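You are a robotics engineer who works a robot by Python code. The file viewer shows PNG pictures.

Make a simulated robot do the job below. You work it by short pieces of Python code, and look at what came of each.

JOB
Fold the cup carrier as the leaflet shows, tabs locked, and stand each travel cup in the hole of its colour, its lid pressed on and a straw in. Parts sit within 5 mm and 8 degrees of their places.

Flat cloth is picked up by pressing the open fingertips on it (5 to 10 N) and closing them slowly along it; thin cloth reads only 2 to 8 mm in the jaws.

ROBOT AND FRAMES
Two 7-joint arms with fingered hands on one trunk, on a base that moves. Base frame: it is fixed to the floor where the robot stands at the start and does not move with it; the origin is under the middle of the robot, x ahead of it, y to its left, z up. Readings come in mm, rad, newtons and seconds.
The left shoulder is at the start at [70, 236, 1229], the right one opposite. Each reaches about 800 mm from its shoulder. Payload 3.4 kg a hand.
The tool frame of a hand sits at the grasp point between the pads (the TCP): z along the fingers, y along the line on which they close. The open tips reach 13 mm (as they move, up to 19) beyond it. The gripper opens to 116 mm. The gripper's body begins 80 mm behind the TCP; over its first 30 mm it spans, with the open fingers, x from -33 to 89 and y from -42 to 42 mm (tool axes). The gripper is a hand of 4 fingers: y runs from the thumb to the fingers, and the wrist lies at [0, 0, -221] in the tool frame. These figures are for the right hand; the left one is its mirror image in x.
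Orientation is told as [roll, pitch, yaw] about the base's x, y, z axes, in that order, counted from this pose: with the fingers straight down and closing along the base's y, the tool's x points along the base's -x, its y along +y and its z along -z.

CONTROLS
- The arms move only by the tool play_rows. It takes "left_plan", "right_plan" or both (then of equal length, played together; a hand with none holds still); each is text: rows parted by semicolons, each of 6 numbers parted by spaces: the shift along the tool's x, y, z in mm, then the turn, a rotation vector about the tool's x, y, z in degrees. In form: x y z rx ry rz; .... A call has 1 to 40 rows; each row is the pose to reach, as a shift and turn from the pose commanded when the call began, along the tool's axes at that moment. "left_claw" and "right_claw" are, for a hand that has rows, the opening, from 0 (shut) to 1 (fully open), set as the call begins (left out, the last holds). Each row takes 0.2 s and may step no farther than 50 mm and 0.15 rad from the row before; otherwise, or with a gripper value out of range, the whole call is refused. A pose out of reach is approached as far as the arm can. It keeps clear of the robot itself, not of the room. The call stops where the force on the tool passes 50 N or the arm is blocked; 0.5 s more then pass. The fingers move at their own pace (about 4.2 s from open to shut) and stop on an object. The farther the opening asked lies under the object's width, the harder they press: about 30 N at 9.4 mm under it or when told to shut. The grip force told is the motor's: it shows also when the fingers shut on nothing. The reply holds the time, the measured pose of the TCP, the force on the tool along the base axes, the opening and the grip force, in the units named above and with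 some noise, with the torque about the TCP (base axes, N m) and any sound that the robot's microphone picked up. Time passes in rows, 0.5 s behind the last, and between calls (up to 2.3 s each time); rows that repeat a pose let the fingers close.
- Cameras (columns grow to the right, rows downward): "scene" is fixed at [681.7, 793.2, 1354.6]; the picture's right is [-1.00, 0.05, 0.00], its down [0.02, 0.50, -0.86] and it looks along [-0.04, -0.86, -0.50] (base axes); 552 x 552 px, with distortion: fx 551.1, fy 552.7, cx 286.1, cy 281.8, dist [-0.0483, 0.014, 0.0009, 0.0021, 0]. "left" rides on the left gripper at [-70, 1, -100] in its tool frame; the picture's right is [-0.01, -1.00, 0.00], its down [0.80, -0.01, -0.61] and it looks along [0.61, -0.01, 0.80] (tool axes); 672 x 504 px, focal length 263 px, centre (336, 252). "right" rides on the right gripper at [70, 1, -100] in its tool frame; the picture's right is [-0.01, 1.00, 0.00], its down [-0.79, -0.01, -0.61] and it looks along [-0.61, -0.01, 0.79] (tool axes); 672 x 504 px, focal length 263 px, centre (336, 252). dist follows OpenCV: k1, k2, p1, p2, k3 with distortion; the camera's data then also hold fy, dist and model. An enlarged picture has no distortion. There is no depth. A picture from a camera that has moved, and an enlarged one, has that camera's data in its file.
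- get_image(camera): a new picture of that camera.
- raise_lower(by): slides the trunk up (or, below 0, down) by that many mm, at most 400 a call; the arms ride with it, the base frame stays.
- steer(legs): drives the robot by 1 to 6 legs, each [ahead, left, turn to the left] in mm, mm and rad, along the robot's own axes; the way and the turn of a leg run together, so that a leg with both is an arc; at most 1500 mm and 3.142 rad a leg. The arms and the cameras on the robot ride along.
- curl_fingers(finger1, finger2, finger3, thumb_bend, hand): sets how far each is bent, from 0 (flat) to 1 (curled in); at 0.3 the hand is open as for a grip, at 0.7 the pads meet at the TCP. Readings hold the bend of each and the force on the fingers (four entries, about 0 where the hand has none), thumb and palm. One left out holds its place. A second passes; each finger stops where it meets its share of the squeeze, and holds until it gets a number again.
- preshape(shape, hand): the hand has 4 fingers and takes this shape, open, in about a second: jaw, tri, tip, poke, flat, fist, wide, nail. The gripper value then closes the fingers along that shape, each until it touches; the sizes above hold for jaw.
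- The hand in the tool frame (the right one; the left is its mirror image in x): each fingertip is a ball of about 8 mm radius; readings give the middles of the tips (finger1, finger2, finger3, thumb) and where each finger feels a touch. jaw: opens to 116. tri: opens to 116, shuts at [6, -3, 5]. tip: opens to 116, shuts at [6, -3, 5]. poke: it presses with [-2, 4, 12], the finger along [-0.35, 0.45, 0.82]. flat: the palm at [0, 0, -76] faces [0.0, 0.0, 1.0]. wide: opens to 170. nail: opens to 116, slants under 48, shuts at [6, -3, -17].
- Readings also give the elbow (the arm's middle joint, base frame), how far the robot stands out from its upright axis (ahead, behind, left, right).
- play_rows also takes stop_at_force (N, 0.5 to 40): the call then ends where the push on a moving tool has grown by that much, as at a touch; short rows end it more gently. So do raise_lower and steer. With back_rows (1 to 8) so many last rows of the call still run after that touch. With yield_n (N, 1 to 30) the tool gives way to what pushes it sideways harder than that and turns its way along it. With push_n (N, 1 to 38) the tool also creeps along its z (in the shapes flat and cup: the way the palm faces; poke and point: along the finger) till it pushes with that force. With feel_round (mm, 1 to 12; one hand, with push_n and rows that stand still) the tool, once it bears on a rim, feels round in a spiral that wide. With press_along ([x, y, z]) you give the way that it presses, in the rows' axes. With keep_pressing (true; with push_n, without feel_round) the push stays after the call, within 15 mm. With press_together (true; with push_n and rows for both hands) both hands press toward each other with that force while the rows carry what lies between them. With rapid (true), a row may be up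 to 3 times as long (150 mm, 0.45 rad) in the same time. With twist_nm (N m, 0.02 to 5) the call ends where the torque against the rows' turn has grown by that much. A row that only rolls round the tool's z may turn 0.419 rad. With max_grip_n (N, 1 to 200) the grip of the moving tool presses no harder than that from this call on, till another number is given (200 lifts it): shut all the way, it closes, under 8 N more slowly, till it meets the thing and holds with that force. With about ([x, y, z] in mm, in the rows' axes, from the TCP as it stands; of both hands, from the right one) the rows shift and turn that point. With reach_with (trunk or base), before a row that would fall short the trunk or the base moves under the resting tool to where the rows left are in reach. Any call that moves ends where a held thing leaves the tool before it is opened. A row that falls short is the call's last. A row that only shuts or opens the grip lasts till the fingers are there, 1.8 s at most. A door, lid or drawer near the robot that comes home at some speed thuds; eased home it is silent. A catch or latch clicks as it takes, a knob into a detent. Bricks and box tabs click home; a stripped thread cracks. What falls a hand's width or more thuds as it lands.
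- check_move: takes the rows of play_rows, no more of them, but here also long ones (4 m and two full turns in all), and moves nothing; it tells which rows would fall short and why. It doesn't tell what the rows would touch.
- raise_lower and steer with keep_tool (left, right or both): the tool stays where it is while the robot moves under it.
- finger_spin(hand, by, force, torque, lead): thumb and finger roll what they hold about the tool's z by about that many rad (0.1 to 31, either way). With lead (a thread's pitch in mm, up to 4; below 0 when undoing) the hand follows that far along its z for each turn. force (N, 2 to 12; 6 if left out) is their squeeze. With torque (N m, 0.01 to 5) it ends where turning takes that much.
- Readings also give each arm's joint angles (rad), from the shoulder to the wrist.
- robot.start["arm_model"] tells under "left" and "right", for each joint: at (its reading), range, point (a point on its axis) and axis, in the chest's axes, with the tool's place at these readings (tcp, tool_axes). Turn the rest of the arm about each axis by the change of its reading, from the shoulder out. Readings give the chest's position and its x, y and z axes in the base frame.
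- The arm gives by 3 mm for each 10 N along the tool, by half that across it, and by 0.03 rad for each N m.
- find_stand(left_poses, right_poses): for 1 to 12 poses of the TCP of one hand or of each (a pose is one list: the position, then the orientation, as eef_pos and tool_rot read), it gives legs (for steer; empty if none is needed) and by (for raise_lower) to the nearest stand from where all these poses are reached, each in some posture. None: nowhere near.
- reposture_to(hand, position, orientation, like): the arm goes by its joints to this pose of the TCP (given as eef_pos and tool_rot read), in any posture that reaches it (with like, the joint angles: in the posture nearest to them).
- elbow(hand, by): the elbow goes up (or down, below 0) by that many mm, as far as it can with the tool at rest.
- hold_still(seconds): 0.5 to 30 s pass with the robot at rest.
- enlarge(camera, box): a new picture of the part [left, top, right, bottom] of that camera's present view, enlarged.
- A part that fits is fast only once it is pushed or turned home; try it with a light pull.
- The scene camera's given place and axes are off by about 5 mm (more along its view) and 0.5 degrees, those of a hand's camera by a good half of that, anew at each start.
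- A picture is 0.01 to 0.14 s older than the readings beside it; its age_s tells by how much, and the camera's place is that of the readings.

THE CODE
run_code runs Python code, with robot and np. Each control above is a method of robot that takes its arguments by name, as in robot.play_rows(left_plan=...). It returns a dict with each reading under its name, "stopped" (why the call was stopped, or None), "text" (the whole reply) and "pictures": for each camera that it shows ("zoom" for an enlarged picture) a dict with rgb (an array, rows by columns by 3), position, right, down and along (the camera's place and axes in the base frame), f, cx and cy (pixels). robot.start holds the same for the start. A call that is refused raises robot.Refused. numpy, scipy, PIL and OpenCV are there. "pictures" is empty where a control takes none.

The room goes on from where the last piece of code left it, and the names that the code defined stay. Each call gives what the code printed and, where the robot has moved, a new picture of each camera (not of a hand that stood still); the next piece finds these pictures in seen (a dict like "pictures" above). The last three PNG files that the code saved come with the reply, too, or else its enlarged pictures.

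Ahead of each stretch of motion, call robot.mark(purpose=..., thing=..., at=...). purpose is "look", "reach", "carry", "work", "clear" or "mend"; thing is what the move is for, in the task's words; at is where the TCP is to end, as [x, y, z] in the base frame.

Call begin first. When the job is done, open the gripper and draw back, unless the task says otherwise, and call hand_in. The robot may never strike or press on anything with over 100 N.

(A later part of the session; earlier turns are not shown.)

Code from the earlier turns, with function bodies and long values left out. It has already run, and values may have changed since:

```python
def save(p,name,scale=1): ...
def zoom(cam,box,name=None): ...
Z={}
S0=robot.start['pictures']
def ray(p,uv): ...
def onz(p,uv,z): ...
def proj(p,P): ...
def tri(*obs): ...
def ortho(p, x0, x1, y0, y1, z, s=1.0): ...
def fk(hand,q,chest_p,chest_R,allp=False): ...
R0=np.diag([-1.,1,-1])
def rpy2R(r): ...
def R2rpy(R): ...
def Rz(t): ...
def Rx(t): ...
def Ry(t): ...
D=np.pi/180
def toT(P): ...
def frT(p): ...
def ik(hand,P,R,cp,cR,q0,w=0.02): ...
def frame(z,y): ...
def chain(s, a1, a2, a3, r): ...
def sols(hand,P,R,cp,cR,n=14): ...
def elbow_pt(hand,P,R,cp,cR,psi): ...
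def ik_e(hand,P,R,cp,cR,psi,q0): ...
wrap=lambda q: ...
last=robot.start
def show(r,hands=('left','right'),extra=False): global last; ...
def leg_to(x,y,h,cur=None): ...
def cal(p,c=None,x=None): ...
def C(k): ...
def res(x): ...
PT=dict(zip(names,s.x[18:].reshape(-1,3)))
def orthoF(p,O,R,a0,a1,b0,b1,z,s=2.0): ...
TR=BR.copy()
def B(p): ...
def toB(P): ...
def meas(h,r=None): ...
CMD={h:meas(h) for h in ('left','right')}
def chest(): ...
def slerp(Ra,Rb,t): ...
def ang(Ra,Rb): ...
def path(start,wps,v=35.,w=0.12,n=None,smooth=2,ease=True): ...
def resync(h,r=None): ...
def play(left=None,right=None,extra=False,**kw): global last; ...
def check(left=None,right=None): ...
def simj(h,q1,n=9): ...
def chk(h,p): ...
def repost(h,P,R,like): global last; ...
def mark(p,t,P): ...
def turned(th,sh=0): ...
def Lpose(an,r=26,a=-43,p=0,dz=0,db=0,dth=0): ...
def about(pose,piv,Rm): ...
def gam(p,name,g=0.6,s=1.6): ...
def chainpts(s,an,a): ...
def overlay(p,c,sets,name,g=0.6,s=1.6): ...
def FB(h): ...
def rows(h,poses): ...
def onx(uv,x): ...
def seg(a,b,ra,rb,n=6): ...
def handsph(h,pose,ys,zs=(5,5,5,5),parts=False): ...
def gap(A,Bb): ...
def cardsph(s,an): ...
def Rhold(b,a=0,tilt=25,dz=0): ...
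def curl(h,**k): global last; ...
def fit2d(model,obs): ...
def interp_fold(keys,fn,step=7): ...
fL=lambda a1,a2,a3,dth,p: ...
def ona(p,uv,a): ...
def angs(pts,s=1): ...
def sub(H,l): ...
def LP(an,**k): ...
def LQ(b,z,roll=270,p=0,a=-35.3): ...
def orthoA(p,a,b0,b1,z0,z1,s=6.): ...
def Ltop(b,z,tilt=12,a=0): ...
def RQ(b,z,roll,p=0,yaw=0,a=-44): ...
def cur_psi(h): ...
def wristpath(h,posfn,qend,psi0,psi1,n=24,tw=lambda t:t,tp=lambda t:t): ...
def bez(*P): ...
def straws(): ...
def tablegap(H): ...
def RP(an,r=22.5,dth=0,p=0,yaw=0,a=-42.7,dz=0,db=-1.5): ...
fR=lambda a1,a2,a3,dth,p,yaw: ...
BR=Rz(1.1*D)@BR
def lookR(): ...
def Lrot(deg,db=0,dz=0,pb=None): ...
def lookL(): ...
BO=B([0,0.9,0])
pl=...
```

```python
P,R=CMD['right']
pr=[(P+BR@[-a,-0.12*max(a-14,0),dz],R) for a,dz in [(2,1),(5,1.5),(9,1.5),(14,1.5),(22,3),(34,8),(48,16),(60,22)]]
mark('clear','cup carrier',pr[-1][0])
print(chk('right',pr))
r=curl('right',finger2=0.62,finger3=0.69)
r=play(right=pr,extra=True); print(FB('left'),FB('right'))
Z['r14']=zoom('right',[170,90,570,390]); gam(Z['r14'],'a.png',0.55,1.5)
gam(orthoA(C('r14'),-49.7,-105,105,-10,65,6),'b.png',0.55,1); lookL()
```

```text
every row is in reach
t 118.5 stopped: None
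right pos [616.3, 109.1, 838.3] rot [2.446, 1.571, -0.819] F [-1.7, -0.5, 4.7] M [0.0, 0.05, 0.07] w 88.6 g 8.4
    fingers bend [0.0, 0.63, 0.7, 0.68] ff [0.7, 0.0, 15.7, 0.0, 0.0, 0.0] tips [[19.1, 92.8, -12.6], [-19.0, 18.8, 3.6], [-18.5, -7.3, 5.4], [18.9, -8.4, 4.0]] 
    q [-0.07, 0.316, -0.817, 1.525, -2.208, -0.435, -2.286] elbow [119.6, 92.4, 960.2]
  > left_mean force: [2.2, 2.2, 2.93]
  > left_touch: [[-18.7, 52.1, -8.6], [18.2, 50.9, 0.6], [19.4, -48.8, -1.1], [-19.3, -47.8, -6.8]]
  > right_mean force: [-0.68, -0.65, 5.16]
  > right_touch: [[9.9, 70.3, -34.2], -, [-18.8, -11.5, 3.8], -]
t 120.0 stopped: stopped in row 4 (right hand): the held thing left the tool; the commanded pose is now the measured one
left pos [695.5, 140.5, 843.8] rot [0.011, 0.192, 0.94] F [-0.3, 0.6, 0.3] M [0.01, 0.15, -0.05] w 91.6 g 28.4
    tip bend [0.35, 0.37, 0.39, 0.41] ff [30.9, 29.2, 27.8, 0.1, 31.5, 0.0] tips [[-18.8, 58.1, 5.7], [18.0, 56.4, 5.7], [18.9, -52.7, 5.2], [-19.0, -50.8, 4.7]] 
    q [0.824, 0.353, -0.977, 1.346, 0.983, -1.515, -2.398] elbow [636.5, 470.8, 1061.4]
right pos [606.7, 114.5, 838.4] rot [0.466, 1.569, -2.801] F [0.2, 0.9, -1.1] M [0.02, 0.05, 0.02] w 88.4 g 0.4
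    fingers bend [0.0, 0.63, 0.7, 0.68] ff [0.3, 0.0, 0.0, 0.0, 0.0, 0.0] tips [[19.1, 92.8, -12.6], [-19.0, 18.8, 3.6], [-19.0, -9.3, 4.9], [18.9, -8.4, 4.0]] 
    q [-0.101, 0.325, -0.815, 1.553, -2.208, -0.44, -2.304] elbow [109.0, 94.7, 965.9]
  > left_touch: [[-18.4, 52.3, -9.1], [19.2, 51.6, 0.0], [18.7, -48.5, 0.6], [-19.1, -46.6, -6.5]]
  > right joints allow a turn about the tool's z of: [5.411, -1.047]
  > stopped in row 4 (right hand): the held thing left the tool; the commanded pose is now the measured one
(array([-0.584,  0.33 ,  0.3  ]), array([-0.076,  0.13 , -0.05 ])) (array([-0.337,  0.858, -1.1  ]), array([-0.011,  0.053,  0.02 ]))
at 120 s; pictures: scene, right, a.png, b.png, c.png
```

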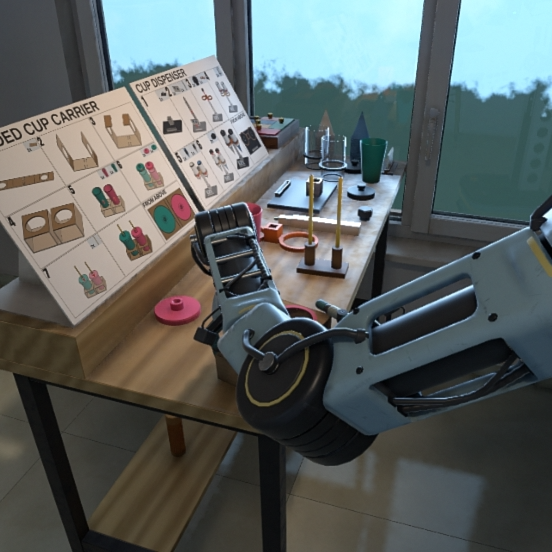

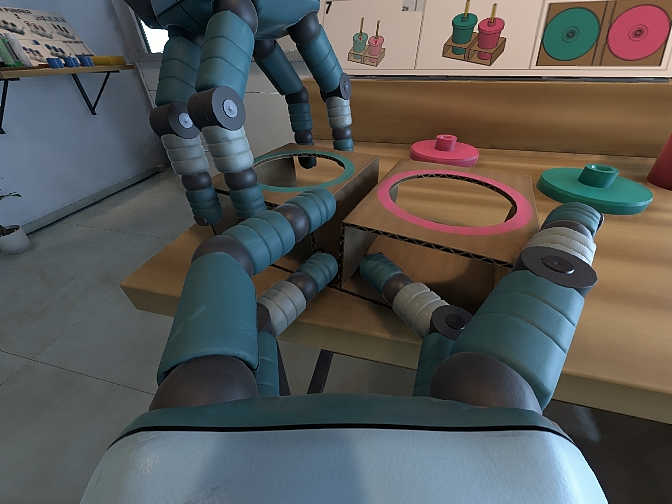

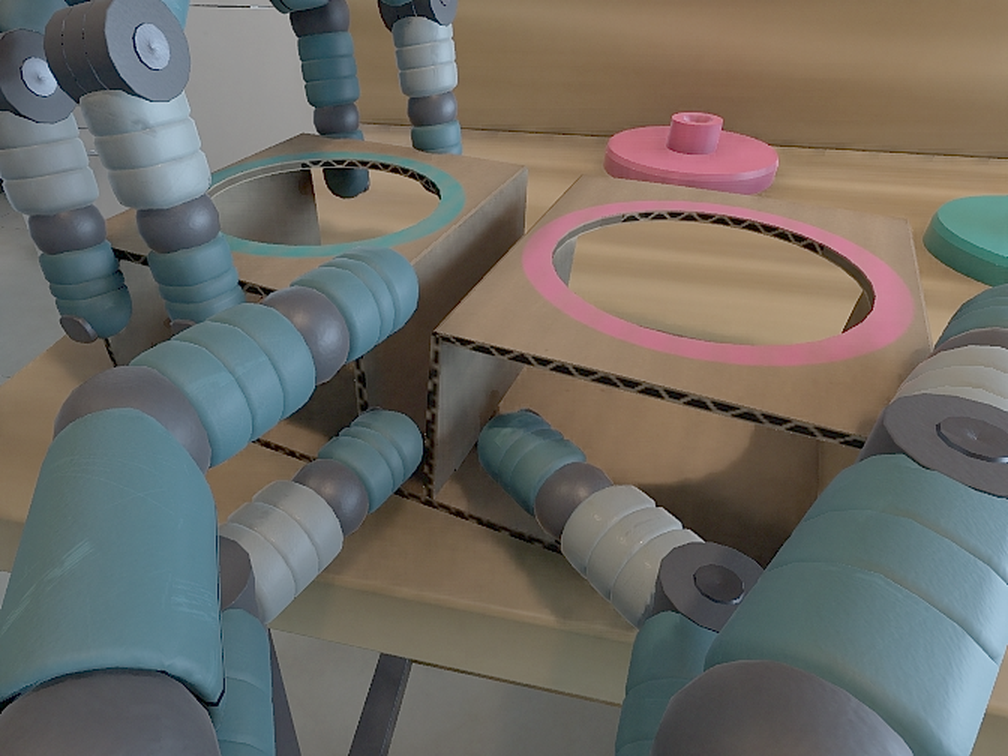

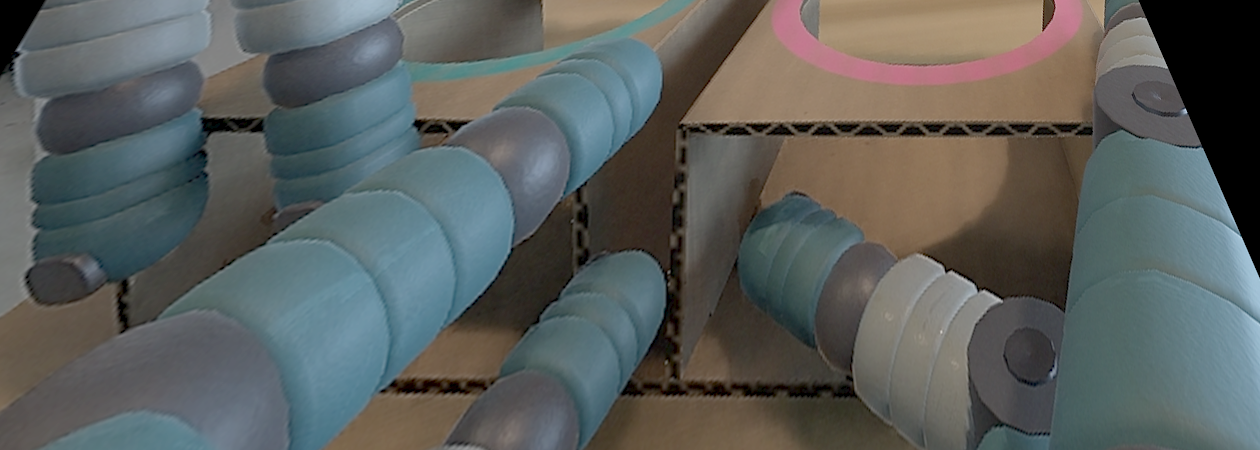

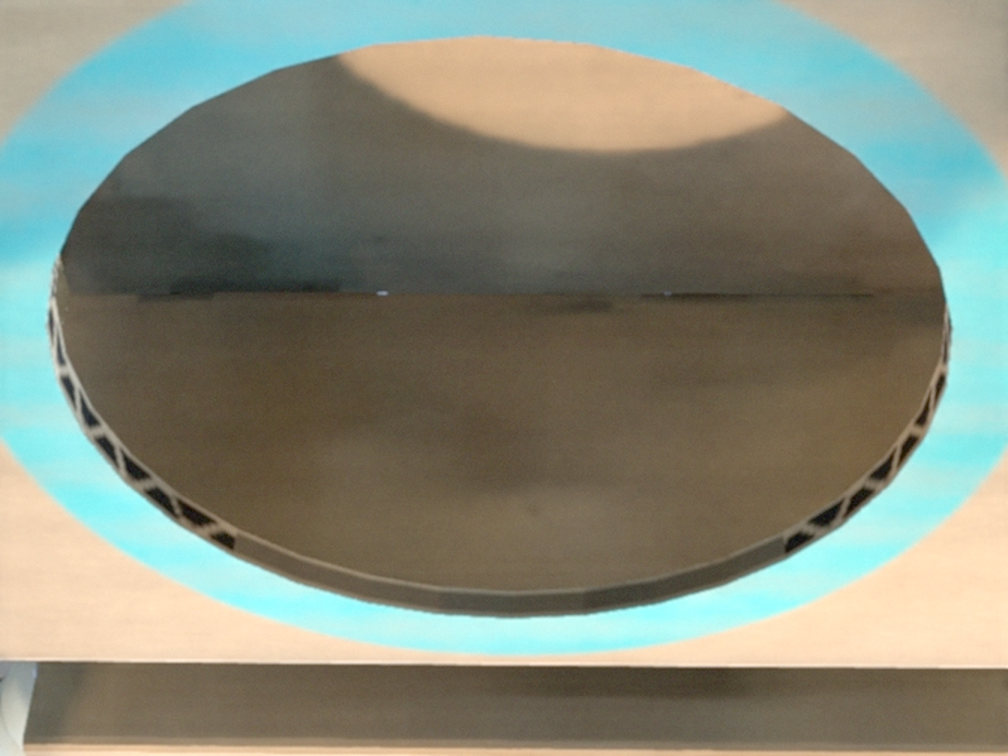

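```python
P,R=CMD['right']
pr=path(CMD['right'],[(P+BR@[-25,-6,10],R),(P+BR@[-62,-30,45],R)],v=18)
print(toT(BO),np.arctan2(*(TR.T@BR)[[1,0],0])/D)
BOn=frT([0,0,3.2]); dth=-np.arctan2(*(TR.T@BR)[[1,0],0])
PL,RL=CMD['left']; pl=[(PL,RL)]*3
for u in np.linspace(0,1,9)[1:]:
    u=u*u*(3-2*u); a_,b_=about((PL,RL),BO,Rz(dth*u)); pl.append((a_+(BOn-BO)*u,b_))
print(chk('right',pr),chk('left',pl))
mark('carry','folded cup carrier, back from the table edge',pl[-1][0])
r=play(left=pl,right=pr,extra=True)
BO,BR=BOn.copy(),TR.copy(); print(FB('left'))
if not r['stopped']:
    mark('clear','cup carrier',pl[-1][0]+[0,0,40])
    r=play(left=[pl[-1]]*4,left_claw=1.0,extra=True)
Z['r14']=zoom('right',[120,30,570,367]); gam(Z['r14'],'a.png',0.55,1.5)
gam(orthoA(C('r14'),-49.7,-105,105,-10,65,6),'b.png',0.55,1); lookL()
```

```text
[-20.543  -8.921   3.2  ] -13.165238669618896
every row is in reach every row is in reach
t 123.2 stopped: None
left pos [704.2, 148.9, 842.4] rot [0.008, 0.194, 1.167] F [0.5, -0.1, 1.1] M [-0.06, 0.06, 0.01] w 91.9 g 28.0
    tip bend [0.35, 0.37, 0.39, 0.41] ff [30.3, 29.4, 27.5, 0.1, 32.4, 0.1] tips [[-18.8, 58.1, 5.7], [18.0, 56.4, 5.7], [18.9, -52.7, 5.2], [-17.9, -50.9, 5.0]] 
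    q [0.78, 0.394, -0.941, 1.412, 0.935, -1.501, -2.176] elbow [639.1, 480.5, 1052.2]
right pos [537.3, 123.7, 885.2] rot [-0.415, 1.57, 2.599] F [-0.8, 0.4, -0.1] M [0.0, 0.0, 0.03] w 90.7 g 0.1
    fingers bend [0.0, 0.63, 0.69, 0.68] ff [0.2, 0.0, 0.1, 0.1, 0.1, 0.0] tips [[19.1, 92.8, -12.6], [-19.0, 18.8, 3.6], [-19.0, -9.3, 4.9], [18.4, -11.2, 3.9]] 
    q [-0.382, 0.464, -0.707, 1.913, -2.161, -0.386, -2.44] elbow [32.9, 103.4, 984.7]
  > left_touch: [[-19.5, 51.6, -7.9], [18.3, 51.4, 0.6], [19.0, -48.6, 0.1], [-18.8, -47.1, -7.1]]
  > left joints allow a turn about the tool's z of: [0.873, -4.538]
  > right joints allow a turn about the tool's z of: [5.585, -1.047]
(array([0.503, 0.084, 1.1  ]), array([-0.077,  0.035,  0.01 ]))
t 125.0 stopped: None
left pos [704.0, 149.3, 841.9] rot [0.006, 0.191, 1.167] F [0.1, -1.1, -0.2] M [-0.01, -0.01, 0.0] w 116.0 g 0.2
    tip bend [0.3, 0.3, 0.29, 0.29] ff [0.0, 0.0, 0.0, 0.1, 0.0, 0.0] tips [[-19.2, 65.9, 5.3], [19.0, 65.6, 4.7], [18.9, -66.9, 4.3], [-18.9, -66.0, 5.2]] 
    q [0.778, 0.394, -0.942, 1.414, 0.932, -1.503, -2.175] elbow [639.1, 480.5, 1052.2]
right pos [537.3, 123.8, 885.2] rot [-0.341, 1.571, 2.678] F [-0.5, 0.3, 0.2] M [-0.01, 0.02, -0.01] w 90.7 g 0.1
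    fingers bend [0.0, 0.63, 0.69, 0.68] ff [0.0, 0.0, 0.0, 0.1, 0.0, 0.1] tips [[19.1, 92.8, -12.6], [-19.0, 18.8, 3.6], [-19.0, -9.3, 4.9], [18.4, -11.2, 3.9]] 
    q [-0.382, 0.464, -0.707, 1.913, -2.161, -0.386, -2.44] elbow [32.9, 103.4, 984.7]
  > left_mean force: [0.16, -0.06, 0.38]
  > right_mean force: [-0.13, 0.1, 0.22]
  > left joints allow a turn about the tool's z of: [0.873, -4.538]
at 125 s; pictures: scene, right, left, a.png, b.png, c.png
```

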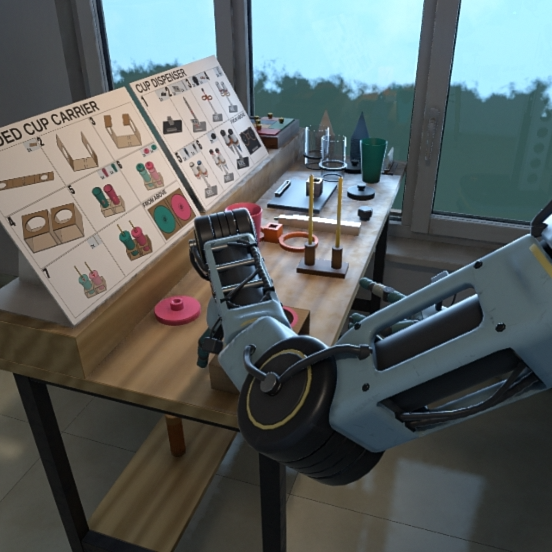

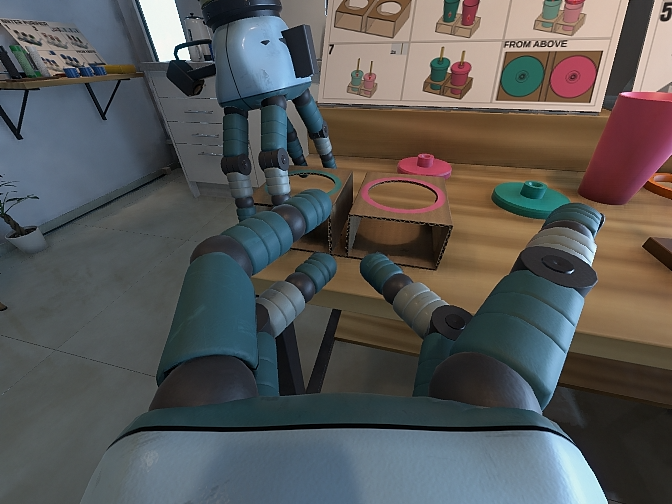

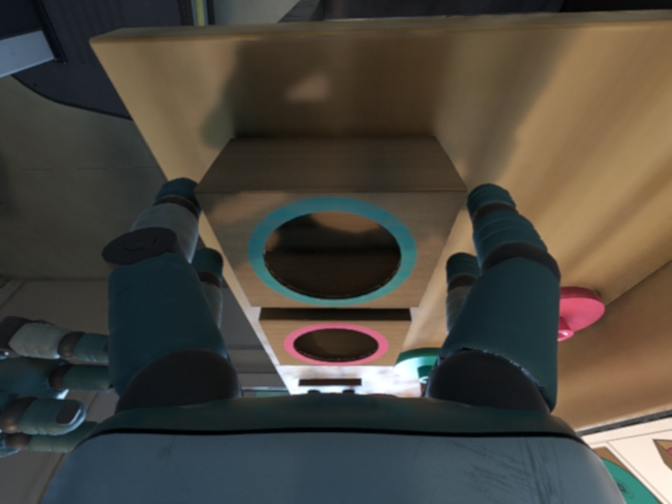

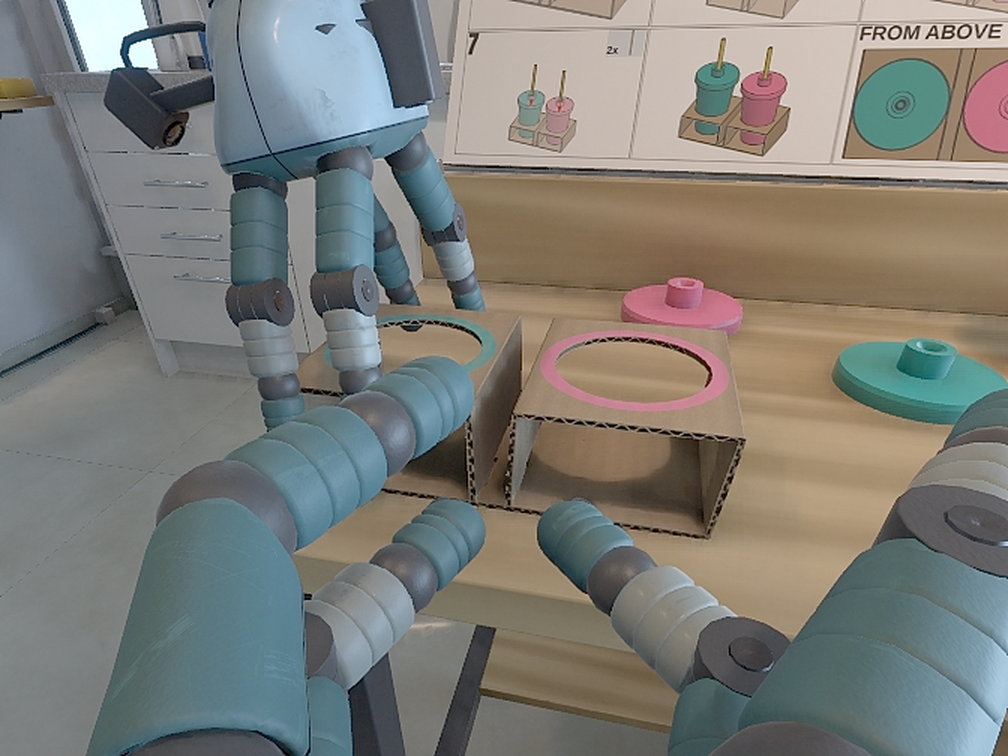

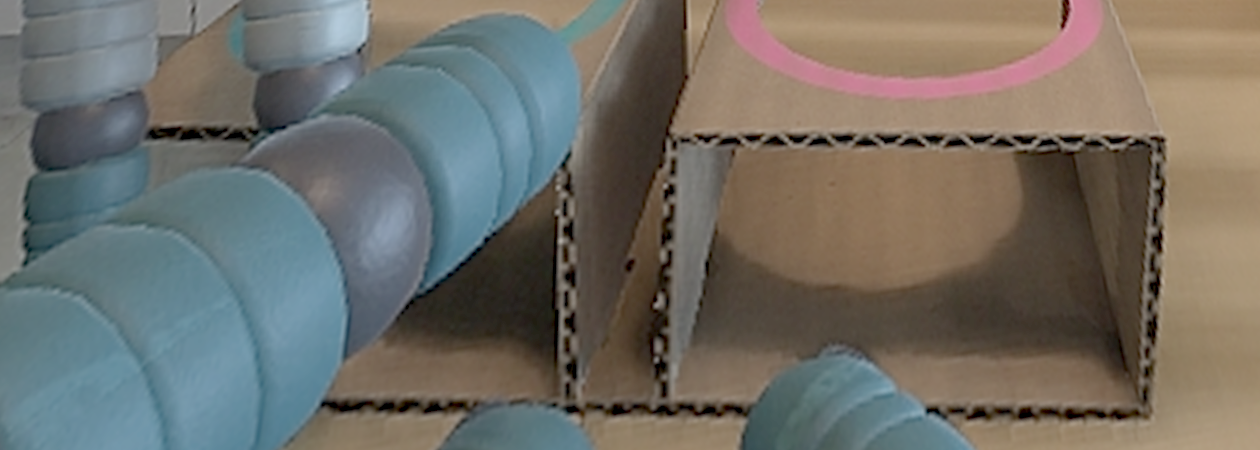

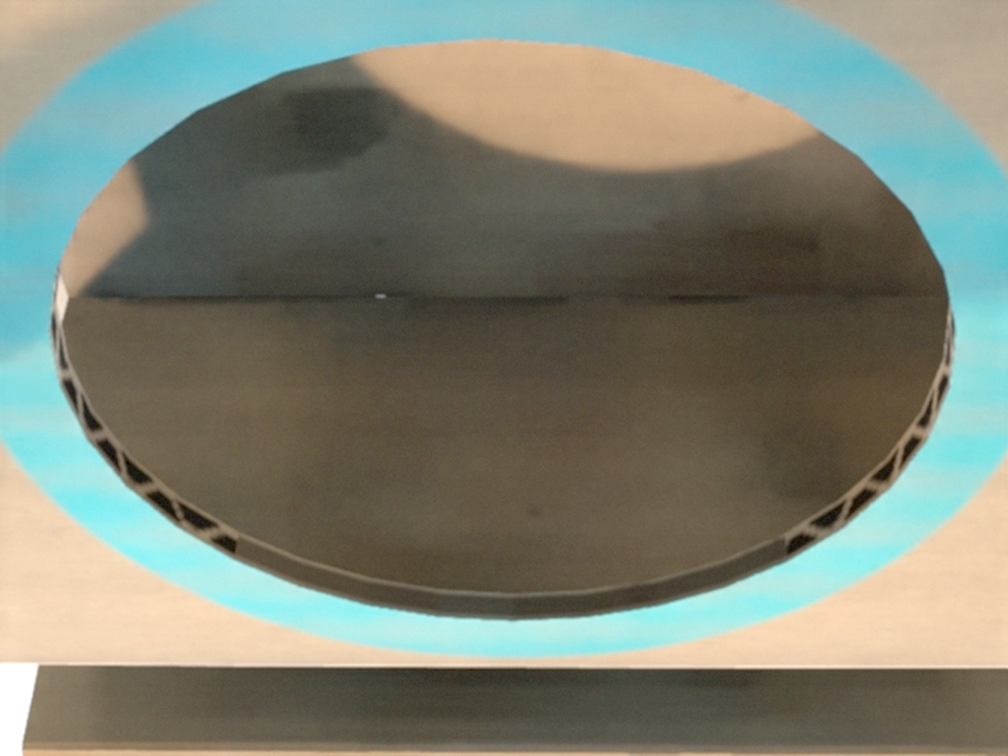

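```python
def circ(pts):
    p=np.array(pts)[:,:2]; A=np.c_[2*p,np.ones(len(p))]; s=np.linalg.lstsq(A,(p**2).sum(1),rcond=None)[0]; rr=np.sqrt(s[2]+s[0]**2+s[1]**2)
    return np.r_[s[:2],np.array(pts)[:,2].mean()],rr,np.abs(np.linalg.norm(p-s[:2],axis=1)-rr).max()
X,e=tri((C('r6'),(86,297)),(C('s5'),(257,195))); print('green rim',toT(X),e); PT['cupG']=X
for k,pts in [('r6',[(1,270),(25,257),(80,262),(140,288),(170,322),(150,338),(90,333),(25,303)]),('r5',[(162,450),(185,421),(225,415),(265,427),(280,455),(255,481),(215,487),(175,473)]),('r1',[(65,435),(85,409),(122,402),(162,414),(179,440),(160,467),(122,474),(80,461)])]:
    c_,rr,e=circ([onz(C(k),uv,914) for uv in pts]); print(k,toT(c_),rr,e)
print('tube1 top',toT(tri((C('r6'),(273,409)),(C('s3'),(341,105)))[0]),'tube2',toT(tri((C('r6'),(258,490)),(C('s3'),(296,80)))[0]))
print('cones base',toT(onz(C('s5'),(180,305),802)),'dark lid far',toT(onz(C('s5'),(152,365),802)),'dark lid near',toT(onz(C('s5'),(190,520),802)))
print('wood',toT(onz(C('s5'),(384,402),802)),toT(onz(C('s5'),(315,396),802)))
print('wall foot',[toT(onz(cal(S0['scene'],'s'),uv,0)) for uv in [(400,352),(540,378)]])
print('shelf foot',toT(onz(C('s2'),(60,70),802)))
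p=zoom('right',[340,40,490,115]); gam(p,'a.png',0.8,1.5)
```

```text
green rim [  -7.735 -880.829  108.801] [1.1, 1.1]
r6 [ -11.29  -868.656  114.   ] 36.485732172424065 0.6155340620556657
r5 [ 154.135 -306.753  114.   ] 37.8463378124245 0.4384716041997194
r1 [ 153.219 -307.687  114.   ] 37.28797488358079 0.48812535146422675
tube1 top [  97.621 -855.072  118.858] tube2 [ 168.822 -941.397  118.983]
cones base [   53.497 -1043.742     2.   ] dark lid far [  48.3   -945.297    2.   ] dark lid near [  -9.731 -744.084    2.   ]
wood [ -69.49  -925.564    2.   ] [ -36.324 -924.075    2.   ]
wall foot [array([ -141.848, -1158.76 ,  -800.   ]), array([ -667.529, -1156.693,  -800.   ])]
shelf foot [ 273.046 -132.972    2.   ]
at 125 s; pictures: a.png
```

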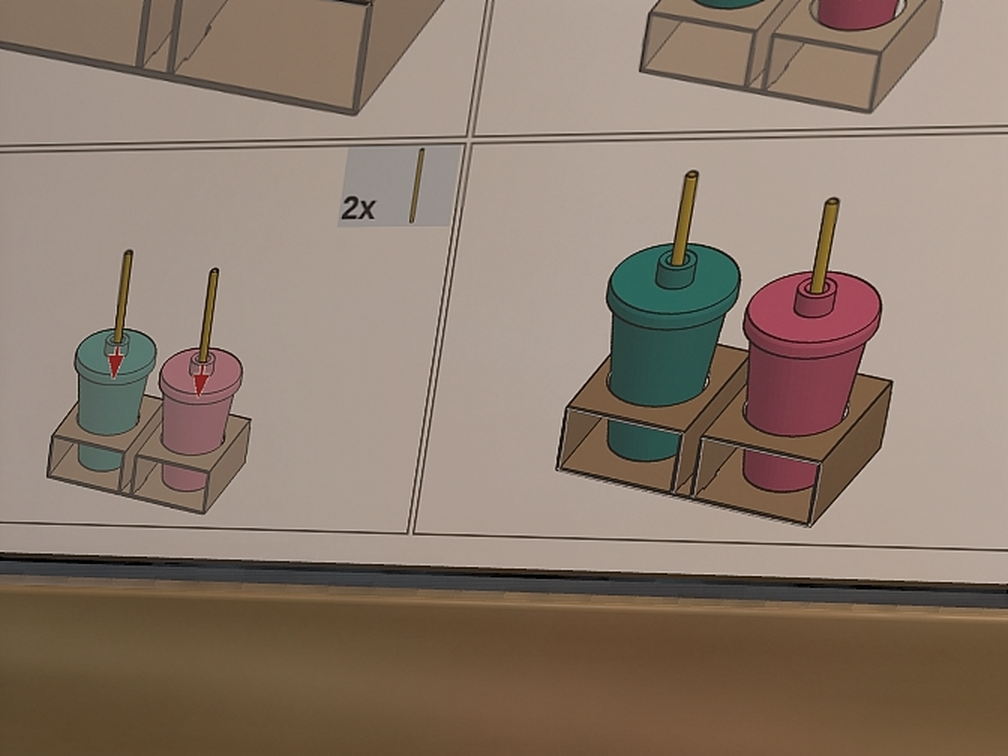

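```python
def base_T(pose): return np.array([pose[0],pose[1],0.]),Rz(pose[2])
def stand(a,b,h=0):
    p=frT([a,b,0]); return [p[0],p[1],-20.8*D+h*D]
def pre_drive(pose,S):
    o1,R1=base_T(S); o0,R0_=base_T(last['robot x, y, heading']); return o0+R0_@R1.T@(pose[0]-o1),R0_@R1.T@pose[1]
def top(a,b,z,yaw): return frT([a,b,z]),TR@Rz(yaw*D)@R0   # yaw 0: y along +b; 90: y along -a
S2=stand(-390,-420)
Lg=pre_drive(top(150,-300,250,90),S2); Rg=pre_drive(top(-25,-878,250,0),S2)
P,R=CMD['left']
pl=path(CMD['left'],[(P+[0,0,60],R),Lg],n=24)
P,R=CMD['right']
for mid in ([-190,-130,170],[-200,-200,120]):
    pr=path(CMD['right'],[(frT(mid),slerp(R,Rg[1],0.35)),Rg]); print(len(pr),chk('right',pr+[pre_drive(top(-9,-878,100,0),S2)]))
print(chk('left',pl+[pre_drive(top(153,-308,100,90),S2),pre_drive(top(0,-48,180,90),S2),pre_drive(top(0,-48,100,90),S2)]))
S3=stand(-380,-130)
print(chk('right',pr+[pre_drive(top(-9,-878,100,0),S2),pre_drive(top(-100,-800,250,20),S2),pre_drive(top(-150,0,200,70),S3),pre_drive(top(0,48,180,90),S3),pre_drive(top(0,48,100,90),S3)]))
print(leg_to(*S2))
```

```text
25 right hand would fall short: row 9, 10, 11, 12, 13, 14, 15, 16, 17, 18, 19, 20, 21, 22, 23, 24, 25, 26 (row 9: joint 5 at its end (1 is at the shoulder); short by 15.0 mm and 0.105 rad; another posture of the arm reaches the last pose; with reach_with the robot looks for a place from which the rows are in reach)
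25 right hand would fall short: row 9, 10, 11, 12, 13, 14, 15, 16, 17, 18, 19, 20, 21, 22, 23, 24, 25, 26 (row 9: joint 5 at its end (1 is at the shoulder); short by 17.0 mm and 0.105 rad; another posture of the arm reaches the last pose; with reach_with the robot looks for a place from which the rows are in reach)
every row is in reach
right hand would fall short: row 9, 10, 11, 12, 13, 14, 15, 16, 17, 18, 19, 20, 21, 22, 23, 24, 25, 26, 27, 28, 29, 30 (row 9: joint 5 at its end (1 is at the shoulder); short by 17.0 mm and 0.105 rad; the last pose is in reach with the trunk moved by -200.0 mm; with reach_with the robot looks for a place from which the rows are in reach)
[194.5, -509.4, 0.262]
at 125 s; pictures: scene
```

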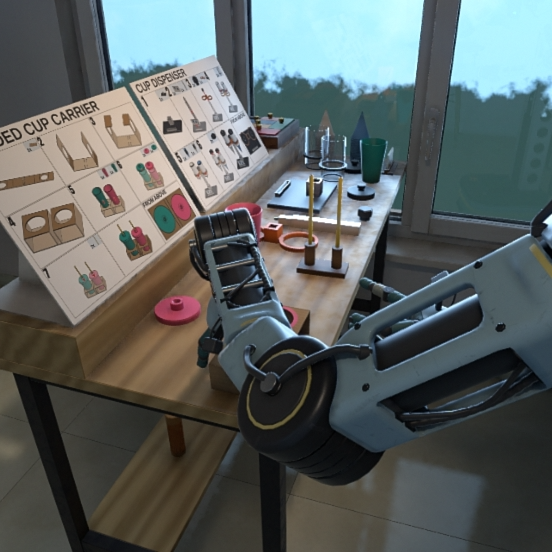

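```python
cp,cR=chest(); ps0=cur_psi('right'); print(ps0)
P,R=CMD['right']
qe,e,d=ik_e('right',*Rg,cp,cR,75*D,np.array([1.2,1.0,-1.2,1.8,1.3,-1.7,-1.9])); print(qe,e,d)
later=[pre_drive(top(-9,-878,100,0),S2),pre_drive(top(-100,-800,250,20),S2),pre_drive(top(-150,0,200,70),S3),pre_drive(top(0,48,180,90),S3),pre_drive(top(0,48,100,90),S3)]
posfn=bez(P,frT([-200,-120,110]),frT([-260,-330,150]),Rg[0])
pr=wristpath('right',posfn,qe,ps0,75,24); pr[-1]=Rg
print(chk('right',pr+later)); print(sum(ang(a[1],b[1]) for a,b in zip([CMD['right']]+pr,pr)),ang(R,Rg[1]))
for mid,f in (([-150,-60,110],0.5),([-170,-100,90],0.6),([-170,-100,60],0.8)):
    pr2=path(CMD['right'],[(frT(mid),slerp(R,Rg[1],f)),Rg]); print(len(pr2),chk('right',pr2+later)[:130])
for mid,f in (([-170,-120,100],0.4),([-190,-180,110],0.5)):
    pr2=path(CMD['right'],[(frT(mid),Rz(-35*D)@slerp(R,Rg[1],f)),Rg]); print(len(pr2),chk('right',pr2+later)[:130])
```

```text
45
[ 2.869  1.817 -2.584  1.952  1.444 -1.911 -1.313] 3.0972064756463256e-06 371.7991237418541
right hand would fall short: row 10, 11, 12, 13, 14, 15, 16, 17, 18, 19, 20, 21, 22, 23, 24, 25, 26, 27, 28, 29 (row 10: joint 4 at its end (1 is at the shoulder); short by 16.0 mm and 0.087 rad; the last pose is in reach with the trunk moved by -200.0 mm; with reach_with the robot looks for a place from which the rows are in reach)
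3.6529502576172304 2.7893379412288324
25 right hand would fall short: row 12, 13, 14, 15, 16, 17, 18, 19, 20, 21, 22, 23, 24, 25, 26, 27, 28, 29, 30 (row 12: joint 3, 5 at
26 right hand would fall short: row 13, 14, 15, 16, 17, 18, 19, 20, 21, 22, 23, 24, 25, 26, 27, 28, 29, 30, 31 (row 13: joint 3, 5 at
29 right hand would fall short: row 14, 15, 16, 17, 18, 19, 20, 21, 22, 23, 24, 25, 26, 27, 28, 29, 30, 31, 32, 33, 34 (row 14: joint
26 right hand would fall short: row 12, 13, 14, 15, 16, 17, 18, 19, 20, 21, 22, 23, 24, 25, 26, 27, 28, 29, 30, 31 (row 12: joint 7 a
26 right hand would fall short: row 12, 13, 14, 15, 16, 17, 18, 19, 20, 21, 22, 23, 24, 25, 26, 27, 28, 29, 30, 31 (row 12: joint 1,
at 125 s; pictures: scene
```

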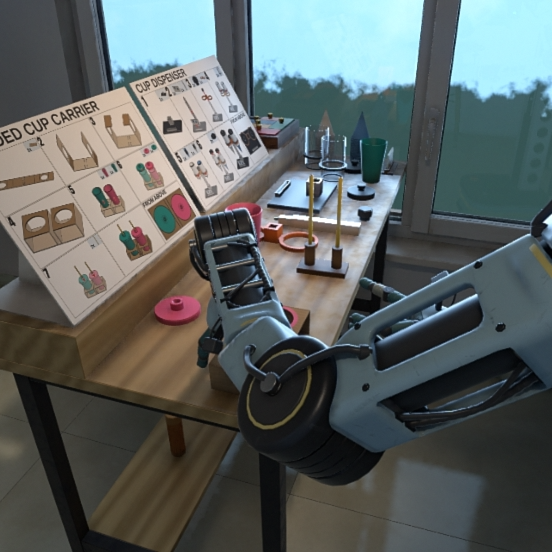

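```python
S2=stand(-435,-440,-15)
Lg=pre_drive(top(150,-290,200,90),S2); Rg=pre_drive(top(-90,-850,185,0),S2)
print(toT(Lg[0]),toT(Rg[0]))
P,R=CMD['left']; pl=path(CMD['left'],[(P+[0,0,70],R),Lg],n=24)
print(chk('left',pl+[pre_drive(top(153,-308,100,90),S2),pre_drive(top(153,-308,190,90),S2),pre_drive(top(0,-48,180,90),S3),pre_drive(top(0,-48,100,90),S3)]))
later=[pre_drive(top(-9,-878,100,0),S2),pre_drive(top(-100,-800,190,20),S2),pre_drive(top(-150,0,190,70),S3),pre_drive(top(0,48,180,90),S3),pre_drive(top(0,48,100,90),S3)]
P,R=CMD['right']
for q0_ in ([0.9,0.7,-1.0,1.6,1.2,-1.7,-1.3],[0.9,0.7,-1.0,1.6,-1.9,1.7,1.8]):
    qe,e,d=ik_e('right',*Rg,cp,cR,75*D,np.array(q0_)); print(qe,e,d); simj('right',qe,7)
qe,e,d=ik_e('right',*Rg,cp,cR,75*D,np.array([0.9,0.7,-1.0,1.6,1.2,-1.7,-1.3]))
posfn=bez(P,frT([-130,-60,130]),frT([-190,-180,170]),Rg[0])
pr=wristpath('right',posfn,qe,ps0,75,26); pr[-1]=Rg
print(chk('right',pr+later)); print(sum(ang(a[1],b[1]) for a,b in zip([CMD['right']]+pr,pr)),ang(R,Rg[1]))
for mid,f in (([-150,-100,130],0.5),([-150,-100,130],0.3),([-150,-100,100],0.7)):
    pr2=path(CMD['right'],[(frT(mid),slerp(R,Rg[1],f)),Rg]); print(len(pr2),chk('right',pr2+later)[:170])
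```

```text
[ 69.126 258.86  200.   ] [-170.97  -301.099  185.   ]
every row is in reach
[ 0.935  1.147 -0.905  1.931  1.364 -1.725 -1.15 ] 2.6194550107809247e-06 376.4478212322905
[-144.  -21.   86.] [-359.  -73.   86.] [-607. -219.  187.]
[ -84. -119.  116.] [-305. -113.  110.] [-560. -260.  190.]
[ -45. -216.  121.] [-256. -154.  148.] [-517. -298.  208.]
[ -35. -291.  113.] [-215. -194.  199.] [-483. -332.  239.]
[ -57. -331.  109.] [-185. -233.  261.] [-461. -361.  279.]
[-105. -331.  129.] [-170. -269.  331.] [-452. -383.  322.]
[-171. -301.  185.] [-171. -301.  406.] [-457. -398.  366.]
[ 0.935  1.147 -0.904  1.93  -1.777  1.726  1.991] 6.354180149815542e-05 376.4478212322905
[-144.  -21.   86.] [-359.  -73.   86.] [-607. -219.  187.]
[-116.   -3.   77.] [-305. -113.  110.] [-560. -260.  190.]
[-104.  -15.   66.] [-256. -154.  148.] [-517. -298.  208.]
[-102.  -60.   63.] [-215. -194.  199.] [-483. -332.  239.]
[-109. -132.   79.] [-185. -233.  261.] [-461. -361.  279.]
[-131. -218.  119.] [-170. -269.  331.] [-452. -383.  322.]
[-171. -301.  185.] [-171. -301.  406.] [-457. -398.  366.]
right hand would fall short: row 14, 15, 16, 17, 18, 19, 20, 21, 22, 23, 24, 25, 30, 31 (row 14: joint 4 at its end (1 is at the shoulder); short by 13.0 mm and 0.105 rad; the last pose is in reach with the trunk moved by -200.0 mm; with reach_with the robot looks for a place from which the rows are in reach)
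3.587643313751104 2.9729422805886223
27 right hand would fall short: row 13, 14, 15, 16, 17, 18, 19, 20, 21, 22, 23, 24, 25, 26, 27, 28, 29, 30, 31, 32 (row 13: joint 3, 5 at its end (1 is at the shoulder); sho
27 right hand would fall short: row 12, 13, 14, 15, 16, 17, 18, 19, 20, 21, 22, 23, 24, 25, 26, 27, 28, 29, 30, 31, 32 (row 12: joint 3, 5 at its end (1 is at the shoulder);
27 right hand would fall short: row 15, 16, 17, 18, 19, 20, 21, 22, 23, 24, 25, 26, 27, 28, 29, 30, 31, 32 (row 15: joint 3, 5 at its end (1 is at the shoulder); short by 8.
at 125 s; pictures: scene
```

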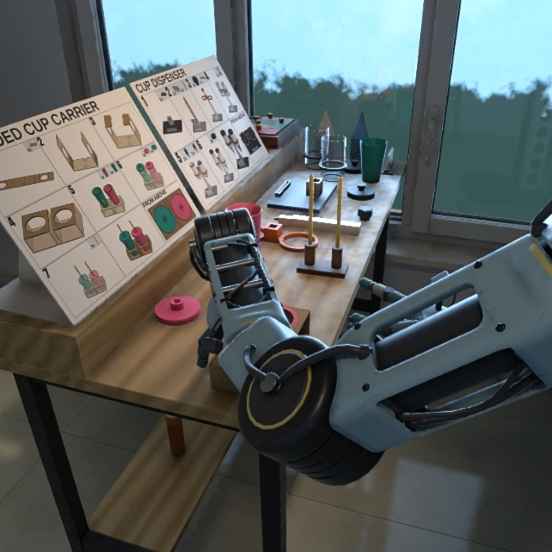

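```python
cands=[]
CAR=(np.vstack([cardsph(1,(90,90,90))[0],cardsph(-1,(90,90,90))[0]]),np.array(['car']*3750))
for m1,m2 in [([-90,-60,150],[-70,-200,170]),([-100,-90,110],[-90,-230,120]),([-70,-50,160],[-40,-160,190]),([-110,-100,90],[-130,-260,80])]:
    posfn=bez(P,frT(m1),frT(m2),Rg[0])
    pr=wristpath('right',posfn,qe,ps0,75,28); pr[-1]=Rg
    t=chk('right',pr+later); Hs=[handsph('right',f,[80,60,60,60]) for f in pr]
    print(t[:170],'straw',min(gap(H,straws())[0] for H in Hs),'car',min(gap(H,CAR)[0] for H in Hs),'table',min(tablegap(H) for H in Hs),'step',max(ang(a[1],b[1]) for a,b in zip([CMD['right']]+pr,pr)),'L',min(gap(H,handsph('left',f,[66]*4))[0] for H,f in zip(Hs,pl)))
    cands.append(pr)
```

```text
right hand would fall short: row 32, 33 (row 32: the arm would meet the other arm; short by 37.0 mm and 0.087 rad; the last pose is in reach with the trunk moved by -200. straw 44.2 car 55.9 table 52.8 step 0.17161724352660285 L 58.9
right hand would fall short: row 32, 33 (row 32: the arm would meet the other arm; short by 37.0 mm and 0.087 rad; the last pose is in reach with the trunk moved by -200. straw 44.4 car 64.3 table 40.3 step 0.16590459262282575 L 62.3
right hand would fall short: row 32, 33 (row 32: the arm would meet the other arm; short by 37.0 mm and 0.087 rad; the last pose is in reach with the trunk moved by -200. straw 41.1 car 44.3 table 54.0 step 0.18348342070511514 L 51.3
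right hand would fall short: row 32, 33 (row 32: the arm would meet the other arm; short by 35.0 mm and 0.07 rad; the last pose is in reach with the trunk moved by -200.0 straw 54.4 car 66.8 table 39.8 step 0.16497345627053883 L 65.1
at 125 s; pictures: scene
```

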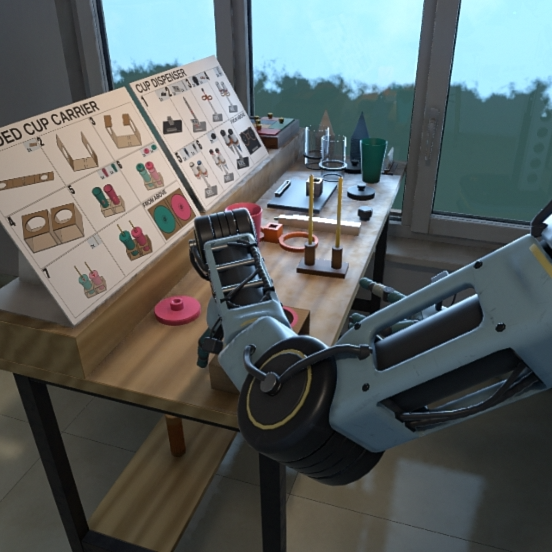

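```python
pr=path(CMD['right'],cands[3],v=40,w=0.14,smooth=0)
P,R=CMD['left']; pl=path(CMD['left'],[(P+[0,0,30],R),(P+[0,0,80],R),Lg],n=len(pr)-6)
rr=check(left=pl+[pl[-1]]*6,right=pr)
if rr['text'].startswith('every'):
    mark('reach','pink cup and teal cup',frT([-9,-878,100]))
    r=play(left=pl,right=pr,right_claw=0.86,extra=True)
    print(meas('right')[0]-Rg[0],meas('left')[0]-Lg[0],r['stands out'],leg_to(*S2))
```

```text
every row is in reach
left fingertips at the last pose, as now bent (base frame): [[783.0, 352.0, 995.0], [769.0, 317.0, 995.0], [893.0, 268.0, 995.0], [906.0, 304.0, 994.0]]
right fingertips at the last pose, as now bent (base frame): [[428.0, -35.0, 997.0], [438.0, -117.0, 981.0], [428.0, -144.0, 980.0], [392.0, -132.0, 980.0]]
t 131.2 stopped: None
left pos [838.7, 310.3, 999.3] rot [0.004, 0.007, 1.197] F [-0.1, -0.5, 0.0] M [-0.01, -0.02, 0.05] w 116.0 g 0.0
    tip bend [0.3, 0.3, 0.29, 0.29] ff [0.0, 0.0, 0.0, 0.0, 0.0, 0.1] tips [[-19.2, 65.9, 5.3], [19.0, 65.6, 4.7], [18.9, -66.9, 4.3], [-18.9, -66.0, 5.2]] 
    q [1.077, 0.827, -0.88, 1.52, 1.218, -1.847, -2.361] elbow [689.5, 570.9, 1148.6]
right pos [413.7, -129.0, 986.1] rot [-0.001, -0.001, -0.364] F [0.2, -1.1, 0.4] M [0.0, -0.01, 0.01] w 99.7 g 0.1
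    jaw bend [0.36, 0.36, 0.36, 0.36] ff [0.0, 0.0, 0.0, 0.1, 0.0, 0.1] tips [[18.4, 58.2, 4.3], [-19.1, 58.1, 5.0], [-19.4, -57.4, 4.8], [18.5, -57.9, 5.8]] 
    q [0.562, 0.887, -0.379, 1.941, 1.103, -2.012, -1.248] elbow [130.1, -88.7, 1089.0]
  > left joints allow a turn about the tool's z of: [0.524, -5.411]
  > right joints allow a turn about the tool's z of: [4.189, -1.745]
[ 1.166 -1.279  1.1  ] [ 2.873 -0.183 -0.7  ] [608.0, 263.0, 498.0, 519.0] [220.3, -509.3, 0.0002]
at 131 s; pictures: scene, right, left
```

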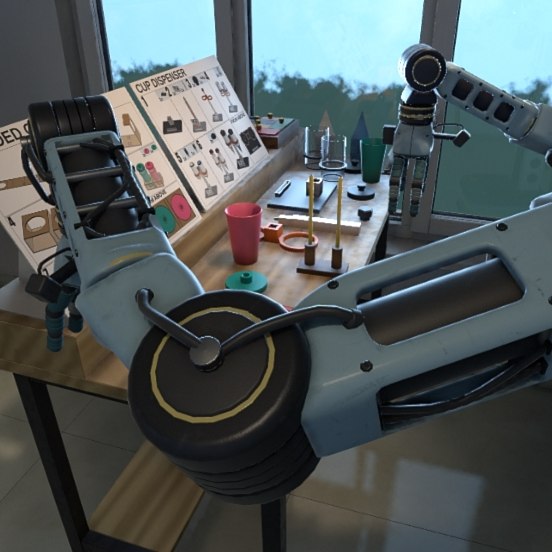

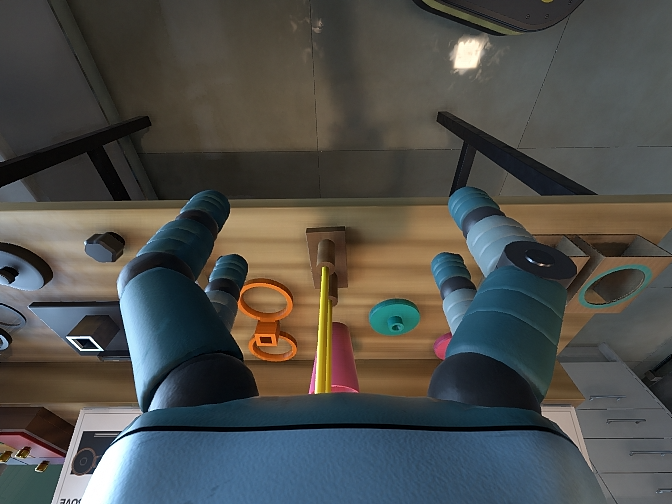

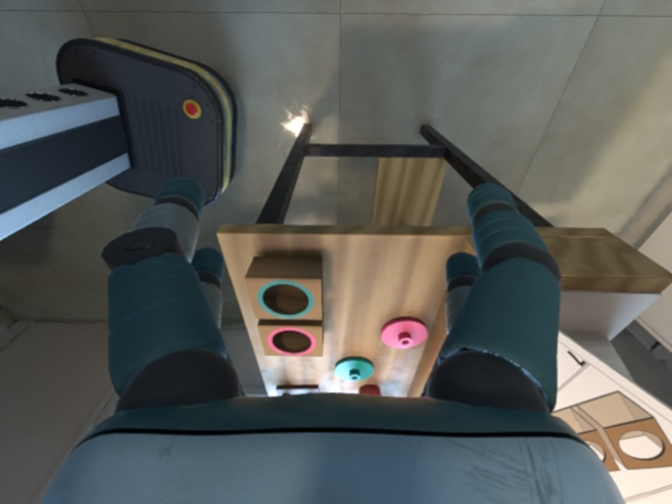

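```python
Z['l15']=zoom('left',[220,240,440,405]); Z['r15']=zoom('right',[270,210,460,400])
def drive(S):
    global last
    r=robot.steer(legs=[leg_to(*S)]); last=r; show(r,extra=True); print(r['robot x, y, heading'],S)
    for h in CMD: CMD[h]=meas(h)
    return r
r=drive(S2)
print(toT(CMD['left'][0]),toT(CMD['right'][0]))
save(Z['l15'],'a.png',1.5)
```

```text
t 134.9 stopped: None
left pos [722.5, -228.1, 1000.6] rot [0.004, 0.007, 1.197] F [0.3, 0.2, -0.3] M [0.01, -0.02, 0.02] w 116.0 g 0.2
    tip bend [0.3, 0.3, 0.29, 0.29] ff [0.0, 0.0, 0.1, 0.0, 0.1, 0.0] tips [[-19.2, 65.9, 5.3], [19.0, 65.6, 4.7], [18.9, -66.9, 4.3], [-18.9, -66.0, 5.2]] 
    q [1.077, 0.827, -0.878, 1.52, 1.218, -1.847, -2.361] elbow [577.4, 33.2, 1147.5]
right pos [298.4, -668.0, 985.1] rot [0.001, -0.001, -0.362] F [-0.3, -0.1, -0.9] M [0.02, 0.02, -0.03] w 99.7 g 0.0
    jaw bend [0.36, 0.36, 0.36, 0.36] ff [0.1, 0.0, 0.0, 0.0, 0.1, 0.0] tips [[18.4, 58.2, 4.3], [-19.1, 58.1, 5.0], [-19.4, -57.4, 4.8], [18.5, -57.9, 5.8]] 
    q [0.562, 0.887, -0.377, 1.941, 1.101, -2.011, -1.25] elbow [16.5, -626.4, 1089.1]
[124.3, -159.0, -0.623] [np.float64(116.38727886399101), np.float64(-163.8107377866934), -0.62482787221397]
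[ 154.439 -284.864  200.6  ] [ -85.809 -846.695  185.1  ]
at 135 s; pictures: scene, right, left, a.png
```

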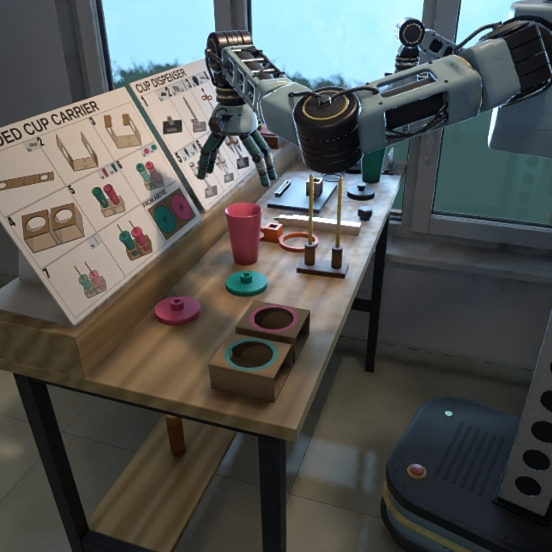

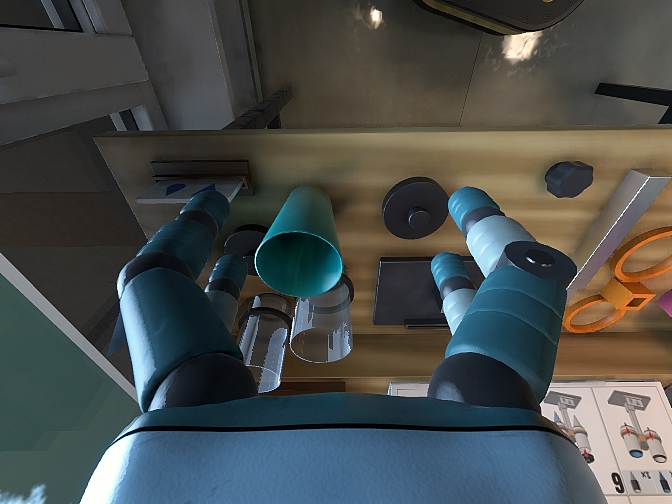

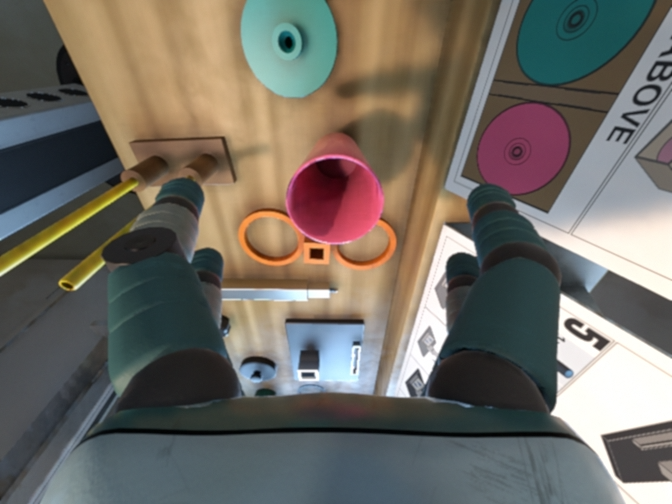

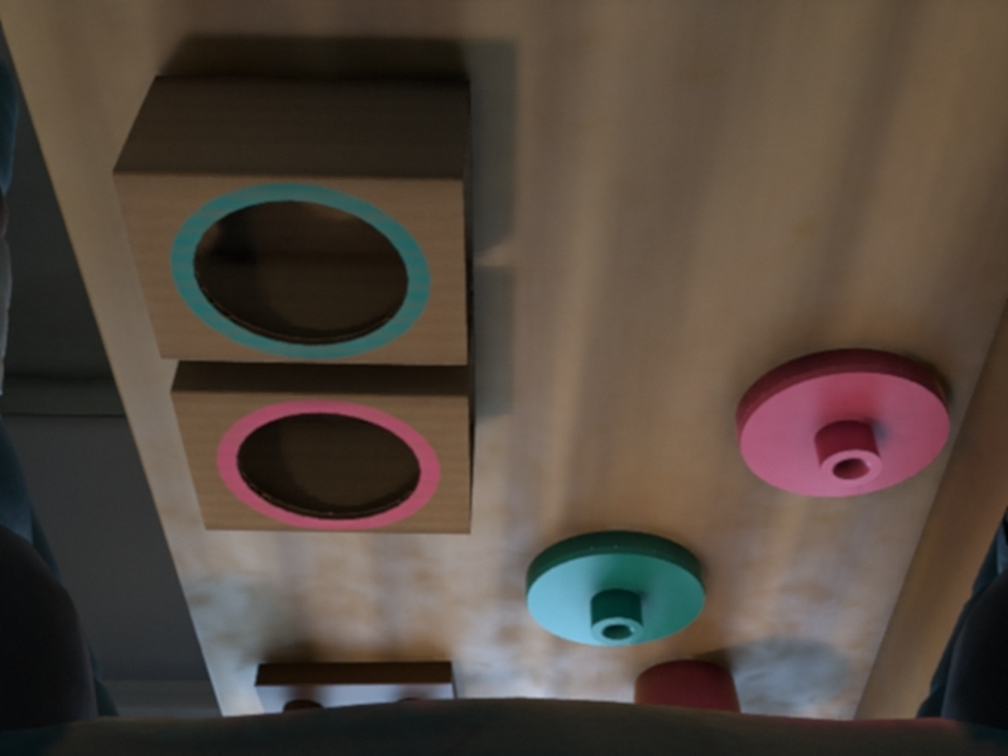

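```python
Z['r16']=zoom('right',[190,150,400,308]); gam(Z['r16'],'a.png',0.7,1.5)
Z['l16']=zoom('left',[250,125,420,252]); gam(Z['l16'],'b.png',0.8,1.5)
Z['l17']=zoom('left',[210,0,370,120])
Z['s16']=zoom('scene',[200,290,320,410]); gam(Z['s16'],'c.png',0.6,1.6)
```

```text
at 135 s; pictures: a.png, b.png, c.png
```

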